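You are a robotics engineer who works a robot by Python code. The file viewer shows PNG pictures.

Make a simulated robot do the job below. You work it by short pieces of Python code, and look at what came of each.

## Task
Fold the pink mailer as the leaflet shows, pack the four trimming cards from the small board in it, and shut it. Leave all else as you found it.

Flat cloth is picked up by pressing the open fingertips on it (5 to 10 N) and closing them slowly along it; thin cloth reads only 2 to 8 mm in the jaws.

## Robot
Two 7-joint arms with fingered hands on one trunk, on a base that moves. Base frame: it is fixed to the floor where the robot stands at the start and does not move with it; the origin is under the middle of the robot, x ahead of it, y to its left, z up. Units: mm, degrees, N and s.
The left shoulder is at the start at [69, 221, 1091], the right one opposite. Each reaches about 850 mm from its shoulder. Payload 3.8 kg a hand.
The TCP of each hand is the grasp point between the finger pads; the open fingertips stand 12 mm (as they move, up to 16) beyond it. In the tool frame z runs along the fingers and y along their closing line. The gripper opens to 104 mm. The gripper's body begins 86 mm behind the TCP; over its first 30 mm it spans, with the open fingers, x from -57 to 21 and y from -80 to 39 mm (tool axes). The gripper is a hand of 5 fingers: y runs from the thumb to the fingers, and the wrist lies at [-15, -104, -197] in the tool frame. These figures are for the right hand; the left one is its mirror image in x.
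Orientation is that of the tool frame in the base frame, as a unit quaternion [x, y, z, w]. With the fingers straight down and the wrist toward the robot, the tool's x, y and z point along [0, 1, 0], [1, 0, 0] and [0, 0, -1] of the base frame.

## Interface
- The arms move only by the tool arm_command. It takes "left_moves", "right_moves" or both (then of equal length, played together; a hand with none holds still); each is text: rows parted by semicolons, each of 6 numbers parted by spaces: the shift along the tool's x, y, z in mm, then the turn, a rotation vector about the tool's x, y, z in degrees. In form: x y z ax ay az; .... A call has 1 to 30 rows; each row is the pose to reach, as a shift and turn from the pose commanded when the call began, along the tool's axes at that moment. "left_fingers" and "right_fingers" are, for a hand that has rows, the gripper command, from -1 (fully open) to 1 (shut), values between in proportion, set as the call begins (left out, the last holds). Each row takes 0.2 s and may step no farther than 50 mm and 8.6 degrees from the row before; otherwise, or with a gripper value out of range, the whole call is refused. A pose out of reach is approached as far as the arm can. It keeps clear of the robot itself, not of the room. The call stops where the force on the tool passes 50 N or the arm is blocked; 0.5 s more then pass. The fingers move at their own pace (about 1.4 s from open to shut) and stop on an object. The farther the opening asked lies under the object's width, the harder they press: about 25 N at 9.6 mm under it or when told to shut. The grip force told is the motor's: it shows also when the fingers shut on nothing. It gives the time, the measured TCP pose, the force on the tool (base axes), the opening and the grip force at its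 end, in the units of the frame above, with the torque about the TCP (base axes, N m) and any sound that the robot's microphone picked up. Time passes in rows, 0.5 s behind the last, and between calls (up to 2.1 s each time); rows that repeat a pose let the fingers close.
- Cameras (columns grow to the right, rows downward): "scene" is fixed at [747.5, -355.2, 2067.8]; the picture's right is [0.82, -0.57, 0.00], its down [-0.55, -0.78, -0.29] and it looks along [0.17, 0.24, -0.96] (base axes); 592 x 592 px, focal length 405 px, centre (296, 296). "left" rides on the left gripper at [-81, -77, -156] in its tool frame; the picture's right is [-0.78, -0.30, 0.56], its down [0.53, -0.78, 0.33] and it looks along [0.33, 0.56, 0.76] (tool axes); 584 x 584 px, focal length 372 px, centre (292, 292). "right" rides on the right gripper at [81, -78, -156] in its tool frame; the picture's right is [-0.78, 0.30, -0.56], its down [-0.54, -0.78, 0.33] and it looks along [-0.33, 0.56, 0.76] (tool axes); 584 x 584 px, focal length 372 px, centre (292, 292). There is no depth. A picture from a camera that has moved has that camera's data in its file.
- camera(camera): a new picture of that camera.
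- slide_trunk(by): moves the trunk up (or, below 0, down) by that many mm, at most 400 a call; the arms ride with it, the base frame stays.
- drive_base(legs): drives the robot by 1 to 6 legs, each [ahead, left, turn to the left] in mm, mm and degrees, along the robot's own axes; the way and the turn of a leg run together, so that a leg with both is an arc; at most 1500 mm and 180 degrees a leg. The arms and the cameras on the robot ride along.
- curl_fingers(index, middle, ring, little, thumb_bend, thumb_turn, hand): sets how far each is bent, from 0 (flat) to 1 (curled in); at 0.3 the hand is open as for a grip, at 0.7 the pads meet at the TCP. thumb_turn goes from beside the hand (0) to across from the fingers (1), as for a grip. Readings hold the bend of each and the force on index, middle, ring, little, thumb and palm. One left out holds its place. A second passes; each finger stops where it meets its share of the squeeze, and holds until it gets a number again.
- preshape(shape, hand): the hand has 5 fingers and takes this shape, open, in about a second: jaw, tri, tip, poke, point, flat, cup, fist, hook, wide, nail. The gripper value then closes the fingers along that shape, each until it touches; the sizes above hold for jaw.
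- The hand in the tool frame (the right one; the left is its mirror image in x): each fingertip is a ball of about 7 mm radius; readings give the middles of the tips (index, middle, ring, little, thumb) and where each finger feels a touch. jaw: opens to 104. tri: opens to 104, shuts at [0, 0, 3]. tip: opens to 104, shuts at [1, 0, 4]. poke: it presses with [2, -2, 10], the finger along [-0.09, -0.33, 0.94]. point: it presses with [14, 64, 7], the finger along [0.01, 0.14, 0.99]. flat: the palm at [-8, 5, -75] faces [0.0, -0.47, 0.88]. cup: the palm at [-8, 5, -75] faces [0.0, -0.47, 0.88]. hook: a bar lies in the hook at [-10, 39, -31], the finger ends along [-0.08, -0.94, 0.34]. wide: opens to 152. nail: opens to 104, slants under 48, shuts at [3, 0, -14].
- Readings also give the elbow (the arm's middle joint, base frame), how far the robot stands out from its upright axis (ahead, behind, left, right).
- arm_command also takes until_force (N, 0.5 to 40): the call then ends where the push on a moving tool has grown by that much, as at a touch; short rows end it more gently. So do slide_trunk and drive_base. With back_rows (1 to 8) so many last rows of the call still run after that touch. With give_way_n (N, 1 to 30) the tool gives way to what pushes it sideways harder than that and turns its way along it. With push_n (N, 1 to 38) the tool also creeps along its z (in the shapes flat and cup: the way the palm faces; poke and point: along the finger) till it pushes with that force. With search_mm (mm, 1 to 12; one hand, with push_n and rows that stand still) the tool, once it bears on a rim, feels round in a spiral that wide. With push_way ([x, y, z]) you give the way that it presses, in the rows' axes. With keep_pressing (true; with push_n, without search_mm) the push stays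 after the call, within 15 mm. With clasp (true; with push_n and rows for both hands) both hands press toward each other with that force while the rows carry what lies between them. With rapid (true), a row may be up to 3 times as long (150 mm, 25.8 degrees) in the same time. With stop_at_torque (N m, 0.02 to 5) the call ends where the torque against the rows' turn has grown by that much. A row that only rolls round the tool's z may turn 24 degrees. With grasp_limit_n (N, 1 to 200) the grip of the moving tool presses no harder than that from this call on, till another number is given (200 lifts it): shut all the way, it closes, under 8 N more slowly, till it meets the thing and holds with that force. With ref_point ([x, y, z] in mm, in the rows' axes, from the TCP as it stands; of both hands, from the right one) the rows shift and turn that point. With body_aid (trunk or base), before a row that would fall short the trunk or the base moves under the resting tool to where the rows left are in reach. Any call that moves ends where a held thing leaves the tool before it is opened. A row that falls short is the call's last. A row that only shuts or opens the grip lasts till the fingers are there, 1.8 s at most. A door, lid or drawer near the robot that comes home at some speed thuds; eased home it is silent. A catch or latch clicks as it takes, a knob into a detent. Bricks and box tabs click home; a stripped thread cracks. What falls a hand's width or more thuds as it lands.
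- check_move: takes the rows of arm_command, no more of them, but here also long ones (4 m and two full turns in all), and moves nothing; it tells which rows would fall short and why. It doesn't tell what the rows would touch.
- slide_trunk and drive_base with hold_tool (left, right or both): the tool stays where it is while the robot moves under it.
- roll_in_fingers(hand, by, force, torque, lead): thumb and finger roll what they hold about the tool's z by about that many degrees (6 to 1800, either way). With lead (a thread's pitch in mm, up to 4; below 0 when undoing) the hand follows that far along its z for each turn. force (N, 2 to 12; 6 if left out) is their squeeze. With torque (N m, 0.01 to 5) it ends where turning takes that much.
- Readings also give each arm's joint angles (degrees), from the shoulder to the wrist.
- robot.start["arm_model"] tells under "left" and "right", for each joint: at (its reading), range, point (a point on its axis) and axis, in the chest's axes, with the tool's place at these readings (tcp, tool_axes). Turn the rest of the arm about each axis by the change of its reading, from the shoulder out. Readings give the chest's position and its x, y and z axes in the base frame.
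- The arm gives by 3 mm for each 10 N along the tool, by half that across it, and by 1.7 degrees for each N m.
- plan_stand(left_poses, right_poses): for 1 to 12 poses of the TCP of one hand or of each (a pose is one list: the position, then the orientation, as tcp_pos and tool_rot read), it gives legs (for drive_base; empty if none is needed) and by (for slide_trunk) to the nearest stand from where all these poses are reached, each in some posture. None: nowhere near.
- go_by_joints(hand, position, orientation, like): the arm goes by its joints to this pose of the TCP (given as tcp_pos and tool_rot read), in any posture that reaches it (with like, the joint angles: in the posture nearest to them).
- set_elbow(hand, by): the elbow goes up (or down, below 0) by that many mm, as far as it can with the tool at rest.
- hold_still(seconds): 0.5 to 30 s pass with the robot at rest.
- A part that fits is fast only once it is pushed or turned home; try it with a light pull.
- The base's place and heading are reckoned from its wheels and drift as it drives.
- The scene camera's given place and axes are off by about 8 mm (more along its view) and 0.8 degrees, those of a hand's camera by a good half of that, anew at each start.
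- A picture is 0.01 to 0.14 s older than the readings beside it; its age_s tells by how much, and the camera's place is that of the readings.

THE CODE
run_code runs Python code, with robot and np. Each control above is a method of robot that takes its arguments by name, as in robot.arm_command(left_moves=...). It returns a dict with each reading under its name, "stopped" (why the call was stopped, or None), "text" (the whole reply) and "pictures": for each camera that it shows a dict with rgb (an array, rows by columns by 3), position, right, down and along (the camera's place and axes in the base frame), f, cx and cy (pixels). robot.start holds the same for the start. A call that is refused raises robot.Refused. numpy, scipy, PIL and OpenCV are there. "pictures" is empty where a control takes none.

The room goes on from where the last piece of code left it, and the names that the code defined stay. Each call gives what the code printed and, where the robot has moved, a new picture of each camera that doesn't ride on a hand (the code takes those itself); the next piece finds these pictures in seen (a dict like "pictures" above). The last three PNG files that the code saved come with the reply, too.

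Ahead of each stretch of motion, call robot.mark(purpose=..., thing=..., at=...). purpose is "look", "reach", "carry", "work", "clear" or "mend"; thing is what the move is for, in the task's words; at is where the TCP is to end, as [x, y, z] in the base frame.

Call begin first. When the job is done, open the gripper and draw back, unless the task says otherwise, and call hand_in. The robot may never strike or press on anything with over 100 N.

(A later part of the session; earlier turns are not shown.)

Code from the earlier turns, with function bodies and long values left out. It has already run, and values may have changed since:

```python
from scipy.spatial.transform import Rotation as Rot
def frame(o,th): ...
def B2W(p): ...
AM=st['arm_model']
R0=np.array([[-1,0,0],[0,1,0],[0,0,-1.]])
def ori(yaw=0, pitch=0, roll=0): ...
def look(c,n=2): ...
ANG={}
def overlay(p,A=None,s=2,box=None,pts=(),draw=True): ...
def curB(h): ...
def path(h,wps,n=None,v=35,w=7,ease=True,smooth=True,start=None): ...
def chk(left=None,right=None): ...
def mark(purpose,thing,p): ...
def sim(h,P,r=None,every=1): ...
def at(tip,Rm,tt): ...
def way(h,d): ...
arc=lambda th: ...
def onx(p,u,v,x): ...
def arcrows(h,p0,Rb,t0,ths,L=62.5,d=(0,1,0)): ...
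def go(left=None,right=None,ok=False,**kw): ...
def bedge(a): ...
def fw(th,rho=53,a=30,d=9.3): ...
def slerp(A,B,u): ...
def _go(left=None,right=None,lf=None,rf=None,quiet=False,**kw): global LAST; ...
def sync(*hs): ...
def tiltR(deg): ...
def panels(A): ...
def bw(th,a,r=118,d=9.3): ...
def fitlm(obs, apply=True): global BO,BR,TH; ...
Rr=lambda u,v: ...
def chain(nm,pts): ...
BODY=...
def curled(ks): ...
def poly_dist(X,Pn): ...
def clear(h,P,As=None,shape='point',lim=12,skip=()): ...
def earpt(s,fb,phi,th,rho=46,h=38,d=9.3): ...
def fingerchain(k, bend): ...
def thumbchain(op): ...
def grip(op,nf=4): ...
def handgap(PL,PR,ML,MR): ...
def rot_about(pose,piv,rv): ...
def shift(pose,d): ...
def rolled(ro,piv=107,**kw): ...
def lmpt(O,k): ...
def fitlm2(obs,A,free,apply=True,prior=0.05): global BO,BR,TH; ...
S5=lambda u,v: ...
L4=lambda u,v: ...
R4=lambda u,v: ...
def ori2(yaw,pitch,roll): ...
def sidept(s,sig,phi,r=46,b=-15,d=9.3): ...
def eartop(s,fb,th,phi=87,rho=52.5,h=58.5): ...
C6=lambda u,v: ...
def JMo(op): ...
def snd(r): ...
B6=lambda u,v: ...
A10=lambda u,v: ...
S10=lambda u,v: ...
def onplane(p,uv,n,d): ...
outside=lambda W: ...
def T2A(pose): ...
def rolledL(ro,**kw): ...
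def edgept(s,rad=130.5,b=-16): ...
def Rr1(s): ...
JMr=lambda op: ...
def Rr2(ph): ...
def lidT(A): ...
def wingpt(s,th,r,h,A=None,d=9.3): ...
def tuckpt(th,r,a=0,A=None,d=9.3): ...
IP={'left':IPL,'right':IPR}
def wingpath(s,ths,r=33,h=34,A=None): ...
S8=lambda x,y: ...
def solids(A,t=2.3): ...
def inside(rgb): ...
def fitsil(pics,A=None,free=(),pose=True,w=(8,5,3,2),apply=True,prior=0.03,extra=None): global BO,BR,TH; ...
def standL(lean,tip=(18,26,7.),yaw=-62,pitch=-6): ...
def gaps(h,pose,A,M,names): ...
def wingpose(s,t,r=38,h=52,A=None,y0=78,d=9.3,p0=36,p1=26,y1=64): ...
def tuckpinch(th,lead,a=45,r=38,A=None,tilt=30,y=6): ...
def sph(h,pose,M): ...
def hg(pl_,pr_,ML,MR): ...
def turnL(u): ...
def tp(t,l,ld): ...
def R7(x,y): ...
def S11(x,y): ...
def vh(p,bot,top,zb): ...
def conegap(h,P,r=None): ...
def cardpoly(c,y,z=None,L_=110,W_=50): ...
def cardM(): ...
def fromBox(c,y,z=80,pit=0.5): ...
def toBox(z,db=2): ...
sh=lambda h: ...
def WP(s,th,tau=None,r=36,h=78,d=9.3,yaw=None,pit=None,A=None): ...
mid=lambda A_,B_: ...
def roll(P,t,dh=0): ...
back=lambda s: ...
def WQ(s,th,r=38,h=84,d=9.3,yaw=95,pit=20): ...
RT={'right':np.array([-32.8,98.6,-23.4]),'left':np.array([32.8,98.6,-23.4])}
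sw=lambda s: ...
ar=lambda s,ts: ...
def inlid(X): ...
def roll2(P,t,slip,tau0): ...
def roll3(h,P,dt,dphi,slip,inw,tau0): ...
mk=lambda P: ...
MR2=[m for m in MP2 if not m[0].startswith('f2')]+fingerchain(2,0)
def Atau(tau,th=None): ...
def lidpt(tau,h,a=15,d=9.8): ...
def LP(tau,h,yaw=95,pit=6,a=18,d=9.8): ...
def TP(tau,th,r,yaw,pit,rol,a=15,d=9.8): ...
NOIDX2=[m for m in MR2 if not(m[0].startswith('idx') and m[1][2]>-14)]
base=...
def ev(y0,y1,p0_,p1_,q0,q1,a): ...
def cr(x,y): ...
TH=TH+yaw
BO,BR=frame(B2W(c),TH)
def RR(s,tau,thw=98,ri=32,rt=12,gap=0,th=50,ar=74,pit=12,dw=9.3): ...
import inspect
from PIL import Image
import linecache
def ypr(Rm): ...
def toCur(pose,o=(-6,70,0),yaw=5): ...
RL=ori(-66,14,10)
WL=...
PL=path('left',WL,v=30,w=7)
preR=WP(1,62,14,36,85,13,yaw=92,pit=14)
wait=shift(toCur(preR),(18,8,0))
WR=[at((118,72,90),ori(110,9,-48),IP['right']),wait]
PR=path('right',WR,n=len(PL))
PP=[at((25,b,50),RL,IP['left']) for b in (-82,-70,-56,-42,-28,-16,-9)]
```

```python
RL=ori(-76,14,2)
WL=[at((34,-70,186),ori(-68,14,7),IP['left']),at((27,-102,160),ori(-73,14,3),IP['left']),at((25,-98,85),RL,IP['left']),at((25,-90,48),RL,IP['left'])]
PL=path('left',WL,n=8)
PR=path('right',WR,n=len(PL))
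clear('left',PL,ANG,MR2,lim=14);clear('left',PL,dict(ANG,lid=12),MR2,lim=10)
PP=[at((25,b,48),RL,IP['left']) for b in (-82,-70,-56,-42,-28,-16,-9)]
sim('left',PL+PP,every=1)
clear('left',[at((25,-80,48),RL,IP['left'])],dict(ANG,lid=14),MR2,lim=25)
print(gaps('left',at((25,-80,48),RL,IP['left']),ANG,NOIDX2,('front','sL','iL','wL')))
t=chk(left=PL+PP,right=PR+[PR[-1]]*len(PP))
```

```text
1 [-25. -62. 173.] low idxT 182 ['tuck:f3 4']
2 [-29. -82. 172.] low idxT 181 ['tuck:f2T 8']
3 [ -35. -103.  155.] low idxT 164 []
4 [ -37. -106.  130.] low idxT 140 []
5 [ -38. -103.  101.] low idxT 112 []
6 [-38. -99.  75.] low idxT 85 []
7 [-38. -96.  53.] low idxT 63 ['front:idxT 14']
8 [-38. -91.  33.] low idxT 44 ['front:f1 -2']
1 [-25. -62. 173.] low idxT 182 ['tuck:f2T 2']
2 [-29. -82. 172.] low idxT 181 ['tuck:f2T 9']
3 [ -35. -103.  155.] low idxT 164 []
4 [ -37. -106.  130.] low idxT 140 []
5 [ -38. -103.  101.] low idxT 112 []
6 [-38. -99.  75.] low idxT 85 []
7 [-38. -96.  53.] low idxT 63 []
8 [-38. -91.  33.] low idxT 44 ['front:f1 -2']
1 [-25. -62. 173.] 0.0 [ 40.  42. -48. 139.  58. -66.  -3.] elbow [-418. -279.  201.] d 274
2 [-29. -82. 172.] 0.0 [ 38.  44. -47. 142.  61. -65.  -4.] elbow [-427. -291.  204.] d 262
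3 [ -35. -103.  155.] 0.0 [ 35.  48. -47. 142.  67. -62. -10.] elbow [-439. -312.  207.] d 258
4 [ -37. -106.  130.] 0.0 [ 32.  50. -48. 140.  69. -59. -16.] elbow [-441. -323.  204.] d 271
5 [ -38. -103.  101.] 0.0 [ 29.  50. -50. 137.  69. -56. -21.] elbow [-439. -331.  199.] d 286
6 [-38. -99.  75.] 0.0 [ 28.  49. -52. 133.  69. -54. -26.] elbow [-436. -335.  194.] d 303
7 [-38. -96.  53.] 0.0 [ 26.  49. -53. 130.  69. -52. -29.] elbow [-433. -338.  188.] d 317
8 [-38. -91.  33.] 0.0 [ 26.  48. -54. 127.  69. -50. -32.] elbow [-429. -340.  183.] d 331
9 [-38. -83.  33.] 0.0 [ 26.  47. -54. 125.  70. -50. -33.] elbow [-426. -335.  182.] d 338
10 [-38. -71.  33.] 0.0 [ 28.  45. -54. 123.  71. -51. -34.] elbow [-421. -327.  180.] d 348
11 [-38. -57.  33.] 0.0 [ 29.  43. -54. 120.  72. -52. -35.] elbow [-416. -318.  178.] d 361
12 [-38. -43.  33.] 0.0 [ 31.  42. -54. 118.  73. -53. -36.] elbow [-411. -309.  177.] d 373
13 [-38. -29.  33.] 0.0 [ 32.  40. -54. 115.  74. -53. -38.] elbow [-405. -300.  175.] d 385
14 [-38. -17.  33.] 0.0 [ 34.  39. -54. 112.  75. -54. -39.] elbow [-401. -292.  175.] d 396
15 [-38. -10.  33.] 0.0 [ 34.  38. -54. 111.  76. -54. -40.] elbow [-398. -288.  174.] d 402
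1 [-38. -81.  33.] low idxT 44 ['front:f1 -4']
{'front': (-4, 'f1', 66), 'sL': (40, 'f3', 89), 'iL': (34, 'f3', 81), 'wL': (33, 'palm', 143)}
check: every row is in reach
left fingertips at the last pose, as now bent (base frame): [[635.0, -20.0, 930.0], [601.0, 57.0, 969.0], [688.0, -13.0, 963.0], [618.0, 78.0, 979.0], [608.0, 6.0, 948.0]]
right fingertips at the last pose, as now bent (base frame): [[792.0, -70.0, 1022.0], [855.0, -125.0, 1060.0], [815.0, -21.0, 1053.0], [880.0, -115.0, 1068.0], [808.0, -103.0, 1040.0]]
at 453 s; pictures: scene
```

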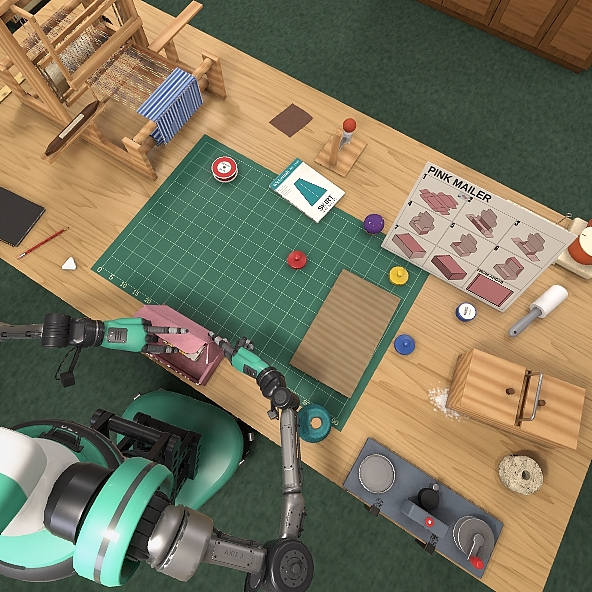

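```python
SHL=sh('left') if callable(sh) else None;print(SHL)
o=[]
for y in (-76,-82,-88):
  for p_ in (0,5,10):
    for ro in (2,8,14):
        Rm=ori(y,p_,ro);q=at((25,-80,51),Rm,IP['left'])
        g=gaps('left',q,ANG,NOIDX2,('front','sL','iL','wL'));k=min(g,key=lambda n:g[n][0])
        q2=at((25,-98,130),Rm,IP['left']);d=np.linalg.norm(q2[0]+q2[1]@np.array([15,-104,-197.])-SHL)
        o.append((g[k][0],g[k][1],y,p_,ro,int(d)))
for x in sorted(o,key=lambda x:-x[0]): print(x)
```

```text
[-214. -399.  374.]
(5, 'idx', -76, 5, 14, 254)
(5, 'idx', -76, 10, 14, 252)
(5, 'idx', -82, 0, 14, 273)
(5, 'idx', -82, 5, 14, 270)
(5, 'idx', -82, 10, 14, 269)
(5, 'idx', -88, 0, 14, 289)
(5, 'idx', -88, 5, 14, 287)
(4, 'idx', -76, 0, 14, 259)
(4, 'idx', -76, 5, 8, 271)
(4, 'idx', -76, 10, 8, 269)
(4, 'idx', -88, 10, 14, 288)
(3, 'idx', -76, 0, 8, 276)
(3, 'idx', -82, 0, 8, 292)
(3, 'idx', -82, 5, 8, 289)
(3, 'idx', -82, 10, 8, 288)
(3, 'idx', -88, 0, 8, 308)
(3, 'idx', -88, 5, 8, 307)
(3, 'th', -88, 10, 8, 308)
(2, 'idx', -76, 0, 2, 295)
(2, 'idx', -76, 5, 2, 290)
(2, 'idx', -76, 10, 2, 288)
(2, 'idx', -82, 0, 2, 311)
(2, 'idx', -82, 5, 2, 308)
(2, 'idx', -82, 10, 2, 308)
(2, 'idx', -88, 0, 2, 328)
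(2, 'idx', -88, 5, 2, 327)
(1, 'th', -88, 10, 2, 328)
at 453 s; pictures: none, as the robot has not moved
```

```python
RL=ori(-82,4,12)
WL=[at((34,-70,186),ori(-70,12,10),IP['left']),at((27,-102,160),ori(-79,8,10),IP['left']),at((25,-98,85),RL,IP['left']),at((25,-89,50),RL,IP['left'])]
PL=path('left',WL,n=8)
PR=path('right',WR,n=len(PL))
clear('left',PL,ANG,MR2,lim=12);clear('left',PL[:4],dict(ANG,lid=12),MR2,lim=10)
print(gaps('left',at((25,-80,50),RL,IP['left']),ANG,[m for m in NOIDX2 if m[0]!='idx'],('front','sL','iL','wL','lid','tuck')))
PP=[at((25,b,50),RL,IP['left']) for b in (-80,-66,-52,-38,-24,-14,-8)]
t=chk(left=PL+PP,right=PR+[PR[-1]]*len(PP));assert 'every row' in t
mark('mend','pink mailer, away from the table edge',PP[-1][0])
r=go(left=PL,right=PR)
ps=look('scene',3);pl=look('left',2);pr=look('right',2)
ANG.update(lid=13)
Image.fromarray(overlay(ps,s=8,box=(110,230,300,400))).save('a.png')
Image.fromarray(np.hstack([overlay(pl,s=1.6),overlay(pr,s=1.6)])).save('b.png')
```

```text
1 [-26. -63. 175.] low idxT 182 ['tuck:f3 6']
2 [-30. -81. 175.] low idxT 181 ['tuck:f2T 9']
3 [-35. -96. 165.] low idxT 168 []
4 [ -38. -100.  147.] low idxT 148 []
5 [-39. -97. 119.] low idxT 118 []
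6 [-39. -94.  91.] low idxT 87 []
7 [-39. -89.  68.] low idxT 65 []
8 [-39. -84.  49.] low idxT 45 ['front:idxT 8']
1 [-26. -63. 175.] low idxT 182 ['tuck:f2T 1']
2 [-30. -81. 175.] low idxT 181 []
3 [-35. -96. 165.] low idxT 168 []
4 [ -38. -100.  147.] low idxT 148 []
{'front': (11, 'th', 66), 'sL': (49, 'th', 84), 'iL': (47, 'th', 84), 'wL': (52, 'palm', 170), 'lid': (69, 'f3', 138), 'tuck': (39, 'palm', 179)}
check: every row is in reach
left fingertips at the last pose, as now bent (base frame): [[636.0, -19.0, 932.0], [606.0, 48.0, 988.0], [688.0, -25.0, 967.0], [623.0, 64.0, 1003.0], [610.0, 3.0, 955.0]]
right fingertips at the last pose, as now bent (base frame): [[792.0, -70.0, 1022.0], [855.0, -125.0, 1060.0], [815.0, -21.0, 1053.0], [880.0, -115.0, 1068.0], [808.0, -103.0, 1040.0]]
t 455.5 stopped: None
  > left joints allow a turn about the tool's z of: [210.0, -120.0]
  > right joints allow a turn about the tool's z of: [220.0, -110.0]
 left: tcp [-38.9 -85.2  47.8] ypr [-82.2   3.8  11.8] F [-0.3  0.9 -0.3] open 26.5 ff [0.0, 0.0, 0.0, 0.0, 0.0, 0.0] elbow [-424. -308.  186.] q [ 34.  45. -60. 131.  56. -60. -27.]
 right: tcp [192.5 132.7 123. ] ypr [97.1 13.9  0.4] F [ 0.1 -0.8 -0.7] open 26.3 ff [0.0, 0.0, 0.0, 0.0, 0.0, 0.1] elbow [ 435. -147.  263.] q [ 42.  59. -33.  83. 114. -84. -75.]
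at 455 s; pictures: scene, a.png, b.png
```

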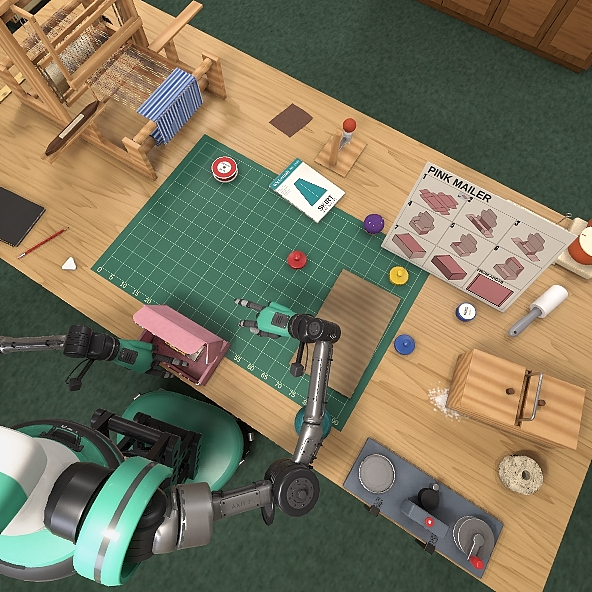

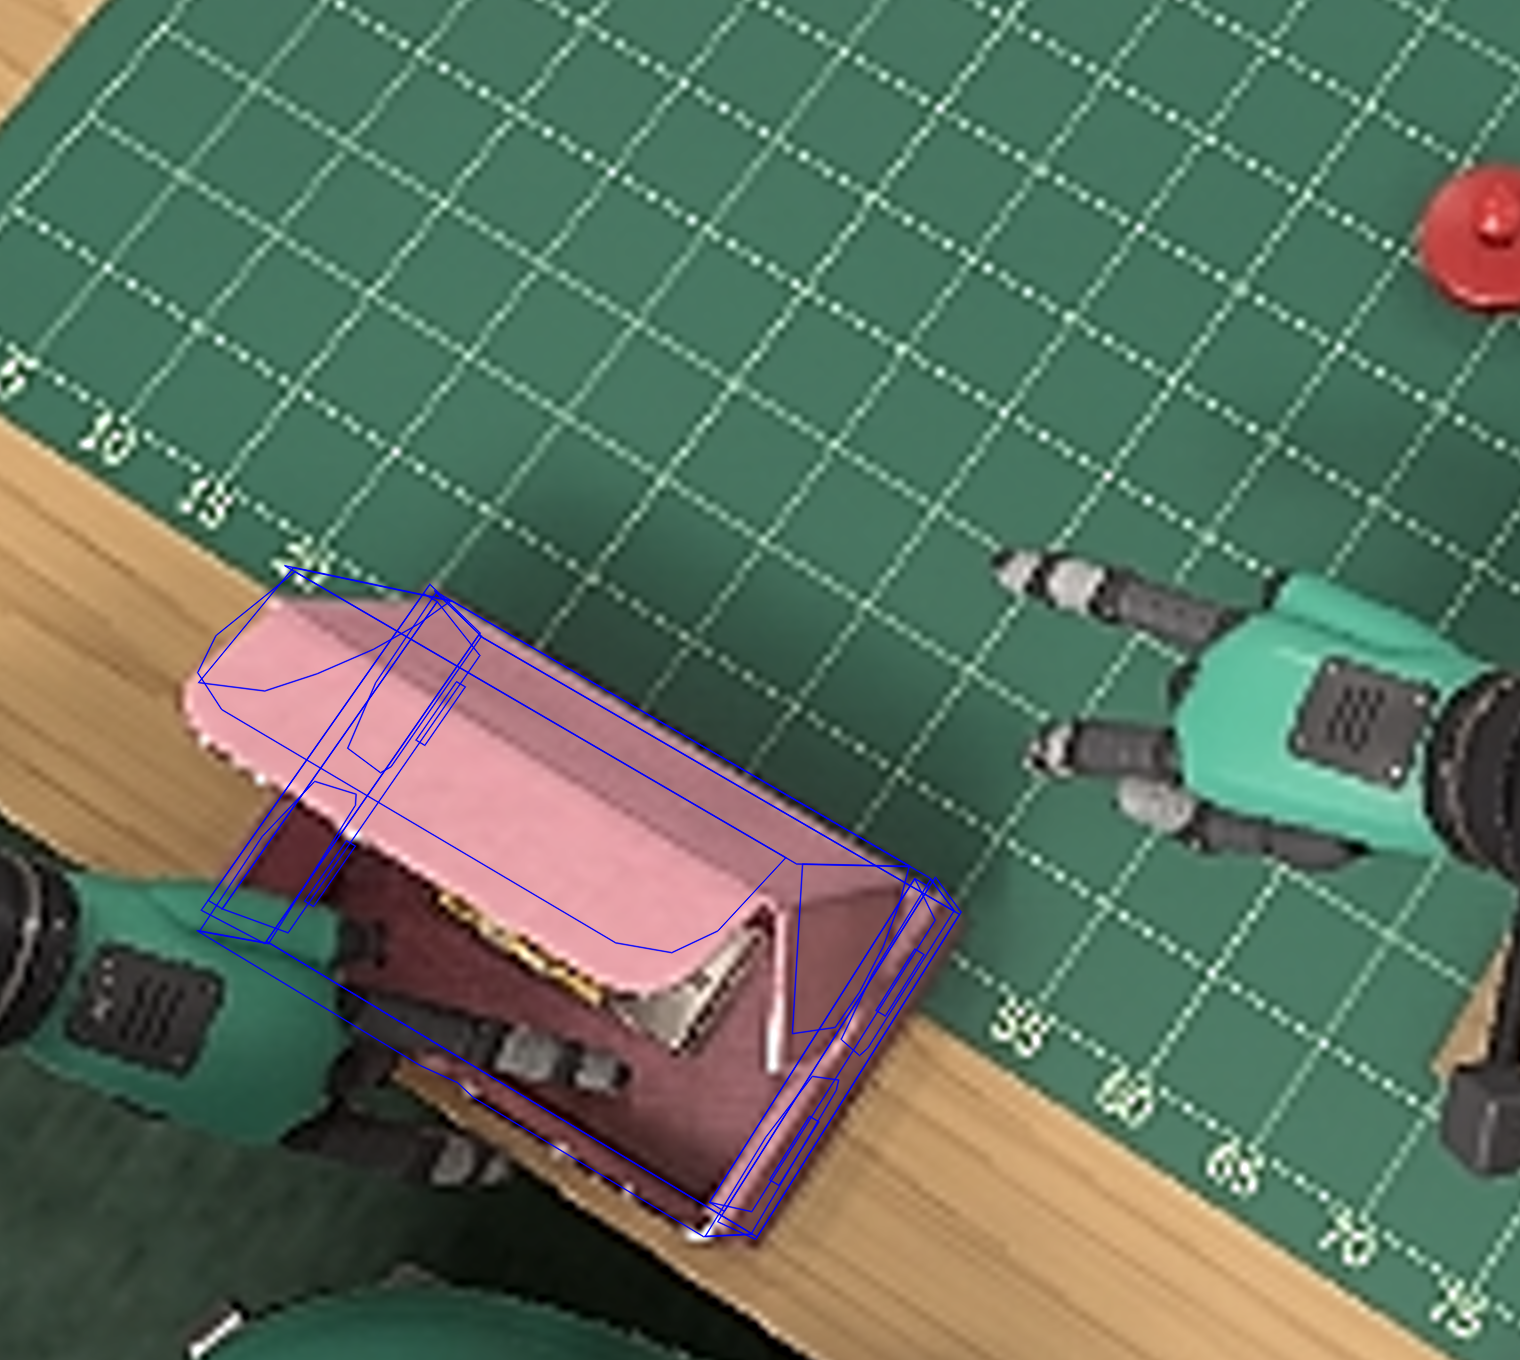

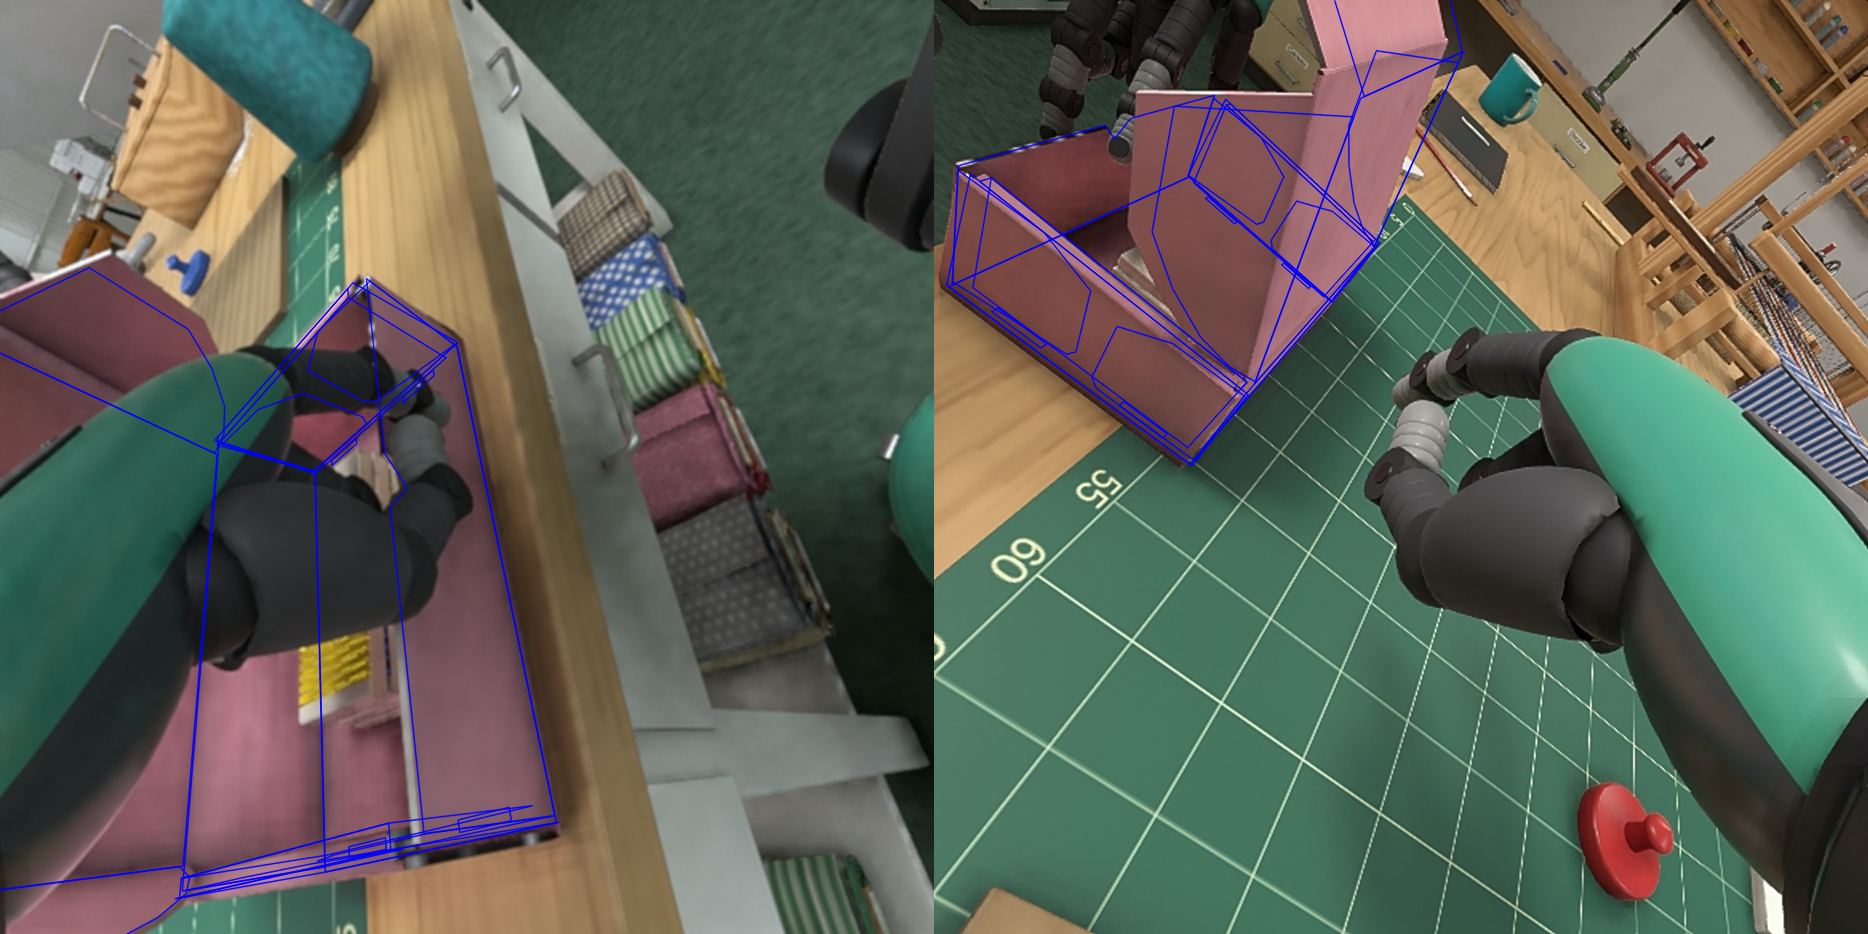

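```python
ANG.update(lid=18)
PP=[at((25,b,50),RL,IP['left']) for b in (-81,-70,-57,-43,-29,-17,-8)]
r=go(left=PP)
ps=look('scene',3);pl=look('left',2);pr=look('right',2)
BO0,TH0=BO.copy(),TH
o=B2W(np.array([-6.,70,0]));TH=TH+5;BO,BR=frame(o,TH)
print(fitsil([ps,pl,pr],ANG,free=('tuck','lid','wL','wR'),pose=True));print(ANG,BO,TH)
Image.fromarray(overlay(ps,s=8,box=(120,210,310,380))).save('a.png')
Image.fromarray(np.hstack([overlay(pl,s=1.6),overlay(pr,s=1.6)])).save('b.png')
```

```text
t 457.1 stopped: None
  > left joints allow a turn about the tool's z of: [180.0, -150.0]
  > left_touch: [[-9.1, 62.3, -0.2], -, -, -, -]
 left: tcp [-39.5  -3.6  48.3] ypr [-82.2   3.9  11.7] F [ 0.4 -0.3  0.2] open 26.6 ff [0.5, 0.0, 0.1, 0.0, 0.1, 0.0] elbow [-393. -261.  189.] q [ 41.  36. -59. 115.  64. -61. -36.]
sil [-1.8 -1.7  2.2] {'tuck': 36.3, 'lid': 18.8, 'wL': 66.4, 'wR': 52.6} n [252, 128, 205] med 0.81
[-1.83 -1.72  2.16 36.33 18.78 66.43 52.59]
{'front': 83, 'efL': 90, 'efR': 90, 'tilt': 0, 'piv': 0, 'roll': 0, 'back': 90, 'lid': 18.776156442552317, 'wL': 66.4265960645874, 'ebL': 90, 'ebR': 90, 'wR': 52.59299084987863, 'lift': 0, 'sR': 90, 'sL': 90, 'iL': 180, 'iR': 180, 'tuck': 36.32630776420666} [691.71  41.73 882.4 ] 32.05264932566841
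at 457 s; pictures: scene, a.png, b.png
```

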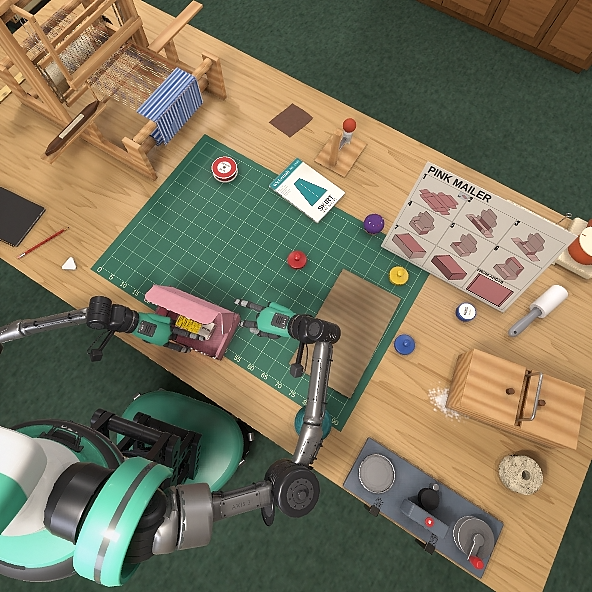

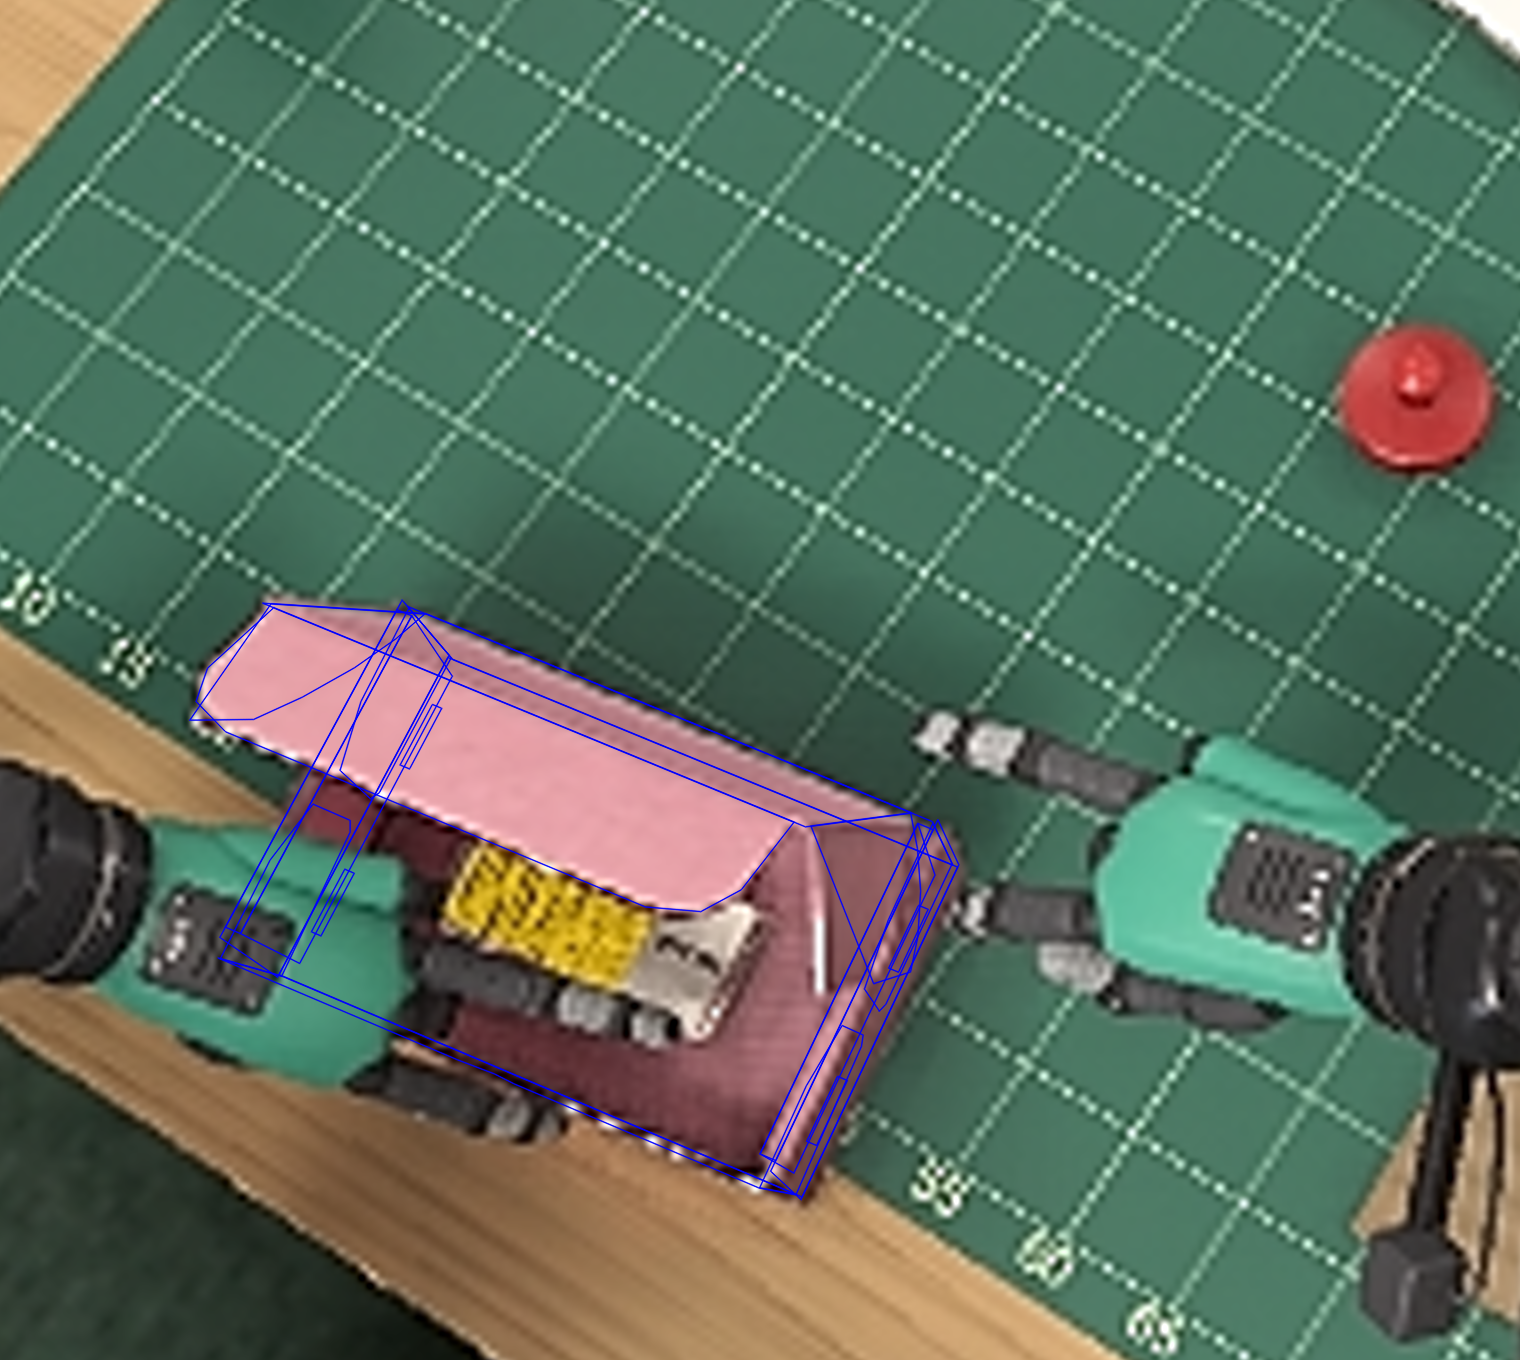

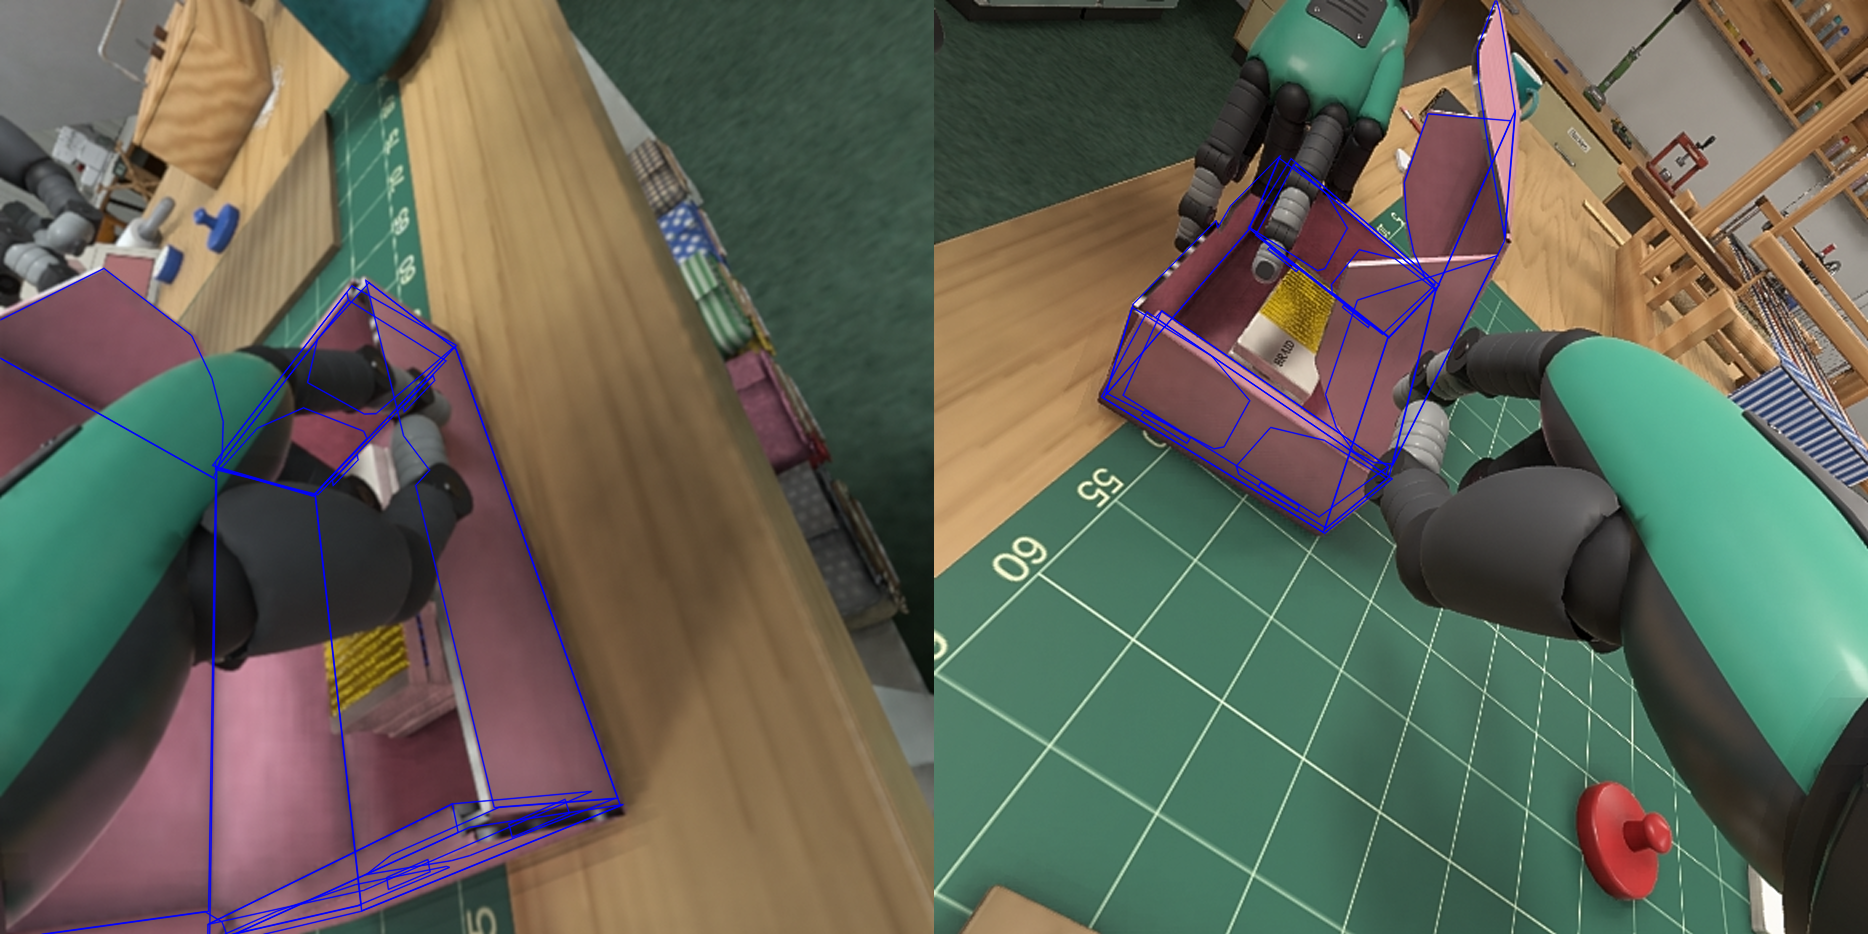

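```python
ANG.update(wR=69,tuck=40)
print(fitsil([ps,pl,pr],ANG,free=('tuck','lid','wL'),pose=True));print({k:round(ANG[k],1) for k in ('tuck','lid','wL','wR')},BO,TH,bedge(-107),bedge(107))
Image.fromarray(np.hstack([overlay(pr,s=4,box=(230,0,430,230)),overlay(pr,s=4,box=(230,0,430,230),draw=False)])).save('b.png')
for h in ('left','right'):
    p,Rm=curB(h);print(h,p.round(1),ypr(Rm),'idx',(p+Rm@IP[h]).round(),'ring',(p+Rm@RT[h]).round())
g0=RR(-1,18.5,thw=100,ri=29,rt=11,gap=7,th=41);print(RR.h,ypr(g0[1]))
preL=shift(g0,(-32,0,0))
WL=[at((8,-92,72),ori(-88,6,14),IP['left']),at((-95,-90,100),ori(-91,9,24),IP['left']),at((-160,-50,132),ori(-96,11,35),IP['left']),shift(g0,(-52,-10,0)),preL]
PL=path('left',WL,v=36,w=7);print(len(PL))
clear('left',PL,ANG,MR2,lim=16)
preR=shift(WP(1,100,18.5,34,85,yaw=92,pit=14),(32,0,0))
PR=path('right',[preR],n=len(PL));clear('right',PR[-2:],ANG,MR2,lim=18)
for t in (18.5,25,32,40,48,54):
    clear('right',[WP(1,100,t,34,85,yaw=92,pit=14)],dict(Atau(t,50),wR=100,wL=100),MR2,lim=18)
sim('left',PL,every=2)
```

```text
sil [-0.   0.1  0. ] {'tuck': 36.4, 'lid': 18.8, 'wL': 66.4} n [250, 125, 209] med 0.82
[-0.    0.07  0.03 36.4  18.79 66.38]
{'tuck': 36.4, 'lid': 18.8, 'wL': 66.4, 'wR': 69} [691.77  41.77 882.4 ] 32.08596240095795 -139.12112773757235 -175.2555155548606
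left [-40.4 -66.4  48.6] [-89.2   4.   12. ] idx [ 23. -80.  50.] ring [ 56. -38.  85.]
right [208.   38.3 123.5] [89.8 14.  -0. ] idx [147.  24. 139.] ring [118.  71. 170.]
103.0 [-97.6  12.5  38.5]
10
1 [-53. -80.  67.] low idxT 65 ['front:idxT 13']
2 [-72. -80.  76.] low idxT 75 []
3 [-102.  -79.   83.] low idxT 82 []
4 [-136.  -77.   90.] low idxT 89 []
5 [-168.  -74.  100.] low idxT 99 []
6 [-202.  -58.  113.] low idxT 112 []
7 [-221.  -36.  126.] low idxT 124 []
8 [-220.  -10.  138.] low th 136 []
9 [-215.   14.  146.] low th 143 []
10 [-195.   25.  146.] low th 143 ['tuck:f2T 16', 'wL:idxT 10']
1 [194.  25. 117.] low idxT 128 ['lid:f2T 16', 'wR:idxT 12']
2 [193.  23. 117.] low idxT 128 ['lid:f2T 14', 'wR:idxT 10']
1 [161.  23. 117.] low idxT 128 ['lid:f2T 12', 'wR:idxT -1']
1 [161.  16. 109.] low idxT 120 ['lid:f2T 13', 'wR:idxT -1']
1 [161.   9. 101.] low idxT 112 ['lid:idx 13', 'wR:idxT -1']
1 [161.   2.  90.] low idxT 101 ['lid:idx 11', 'wR:idxT -1']
1 [161.  -3.  78.] low idxT 89 ['lid:idx 9', 'wR:idxT -1']
1 [161.  -6.  69.] low idxT 80 ['lid:idx 8', 'wR:idxT -1', 'sR:idxT 17', 'tR:idxT 15', 'iR:idxT 15']
1 [-53. -80.  67.] 0.0 [ 39.  41. -56. 121.  64. -60. -33.] elbow [-445. -295.  193.] d 356
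3 [-102.  -79.   83.] 0.0 [ 36.  53. -51. 127.  70. -53. -41.] elbow [-487. -331.  219.] d 330
5 [-168.  -74.  100.] 0.0 [ 29.  68. -43. 130.  86. -42. -59.] elbow [-530. -379.  269.] d 319
7 [-221.  -36.  126.] 0.0 [ 24.  74. -35. 123. 107. -39. -85.] elbow [-542. -398.  293.] d 348
9 [-215.   14.  146.] 0.0 [ 32.  65. -36. 115. 106. -45. -88.] elbow [-524. -366.  262.] d 386
10 [-195.   25.  146.] 0.0 [ 35.  60. -38. 113. 101. -45. -84.] elbow [-513. -348.  250.] d 391
at 457 s; pictures: b.png
```

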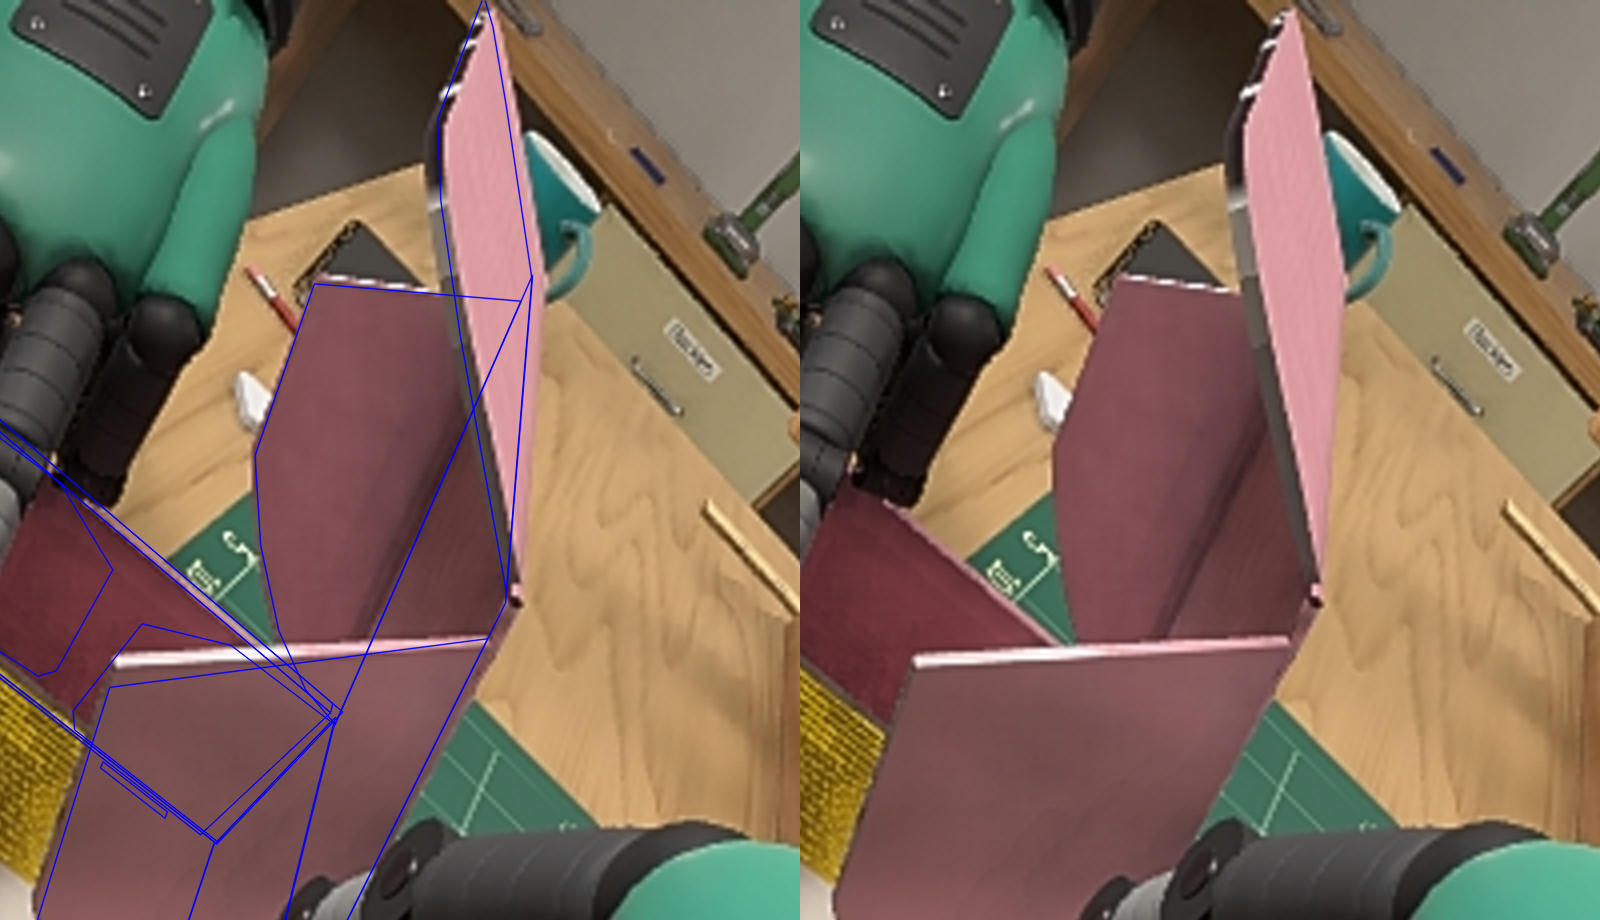

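```python
ANG.update(wR=73,tuck=37)
g0=RR(-1,18.3,thw=100,ri=29,rt=11,gap=6,th=38);print(RR.h,ypr(g0[1]))
preL=shift(g0,(-30,0,0))
WL=[at((8,-92,72),ori(-88,6,14),IP['left']),at((-95,-90,100),ori(-91,9,24),IP['left']),at((-157,-50,132),ori(-96,11,35),IP['left']),shift(g0,(-48,-10,0)),preL]
PL=path('left',WL,v=38,w=7);print(len(PL))
clear('left',PL[-4:],ANG,MR2,lim=16)
preR=shift(WP(1,100,18.5,32,85,yaw=92,pit=14),(30,0,0))
PR=path('right',[preR],n=len(PL))
t=chk(left=PL,right=PR);assert 'every row' in t
mark('reach','lid wings of the pink mailer',preL[0])
r=go(left=PL,right=PR)
ps=look('scene',3);pl=look('left',2);pr=look('right',2)
Image.fromarray(overlay(ps,s=8,box=(120,210,310,380))).save('a.png')
Image.fromarray(np.hstack([overlay(pl,s=1.6),overlay(pr,s=1.6)])).save('b.png')
```

```text
102.25 [-97.4  12.5  38.1]
9
1 [-214.  -44.  121.] low idxT 120 []
2 [-218.  -18.  135.] low th 133 []
3 [-212.   11.  145.] low th 142 []
4 [-193.   26.  145.] low th 142 ['tuck:f2T 14', 'wL:idxT 9']
check: every row is in reach
left fingertips at the last pose, as now bent (base frame): [[628.0, 156.0, 1032.0], [579.0, 223.0, 1075.0], [658.0, 144.0, 1086.0], [589.0, 236.0, 1098.0], [595.0, 180.0, 1044.0]]
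right fingertips at the last pose, as now bent (base frame): [[770.0, -64.0, 1015.0], [835.0, -117.0, 1054.0], [793.0, -14.0, 1047.0], [860.0, -106.0, 1062.0], [787.0, -97.0, 1034.0]]
t 459.5 stopped: None
  > left joints allow a turn about the tool's z of: [210.0, -30.0]
  > right joints allow a turn about the tool's z of: [220.0, -110.0]
 left: tcp [-193.    25.6  145. ] ypr [-97.6  12.5  38. ] F [ 0.2 -0.1 -0.2] open 26.6 ff [0.1, 0.1, 0.0, 0.0, 0.0, 0.0] elbow [-514. -343.  250.] q [ 37.  60. -40. 113. 101. -45. -83.]
 right: tcp [191.6  25.7 118.7] ypr [92.3 13.7  0.1] F [-0.7 -0.5 -0.4] open 26.3 ff [0.0, 0.0, 0.0, 0.1, 0.1, 0.0] elbow [ 413. -272.  256.] q [ 40.  59. -33.  87. 114. -83. -75.]
at 460 s; pictures: scene, a.png, b.png
```

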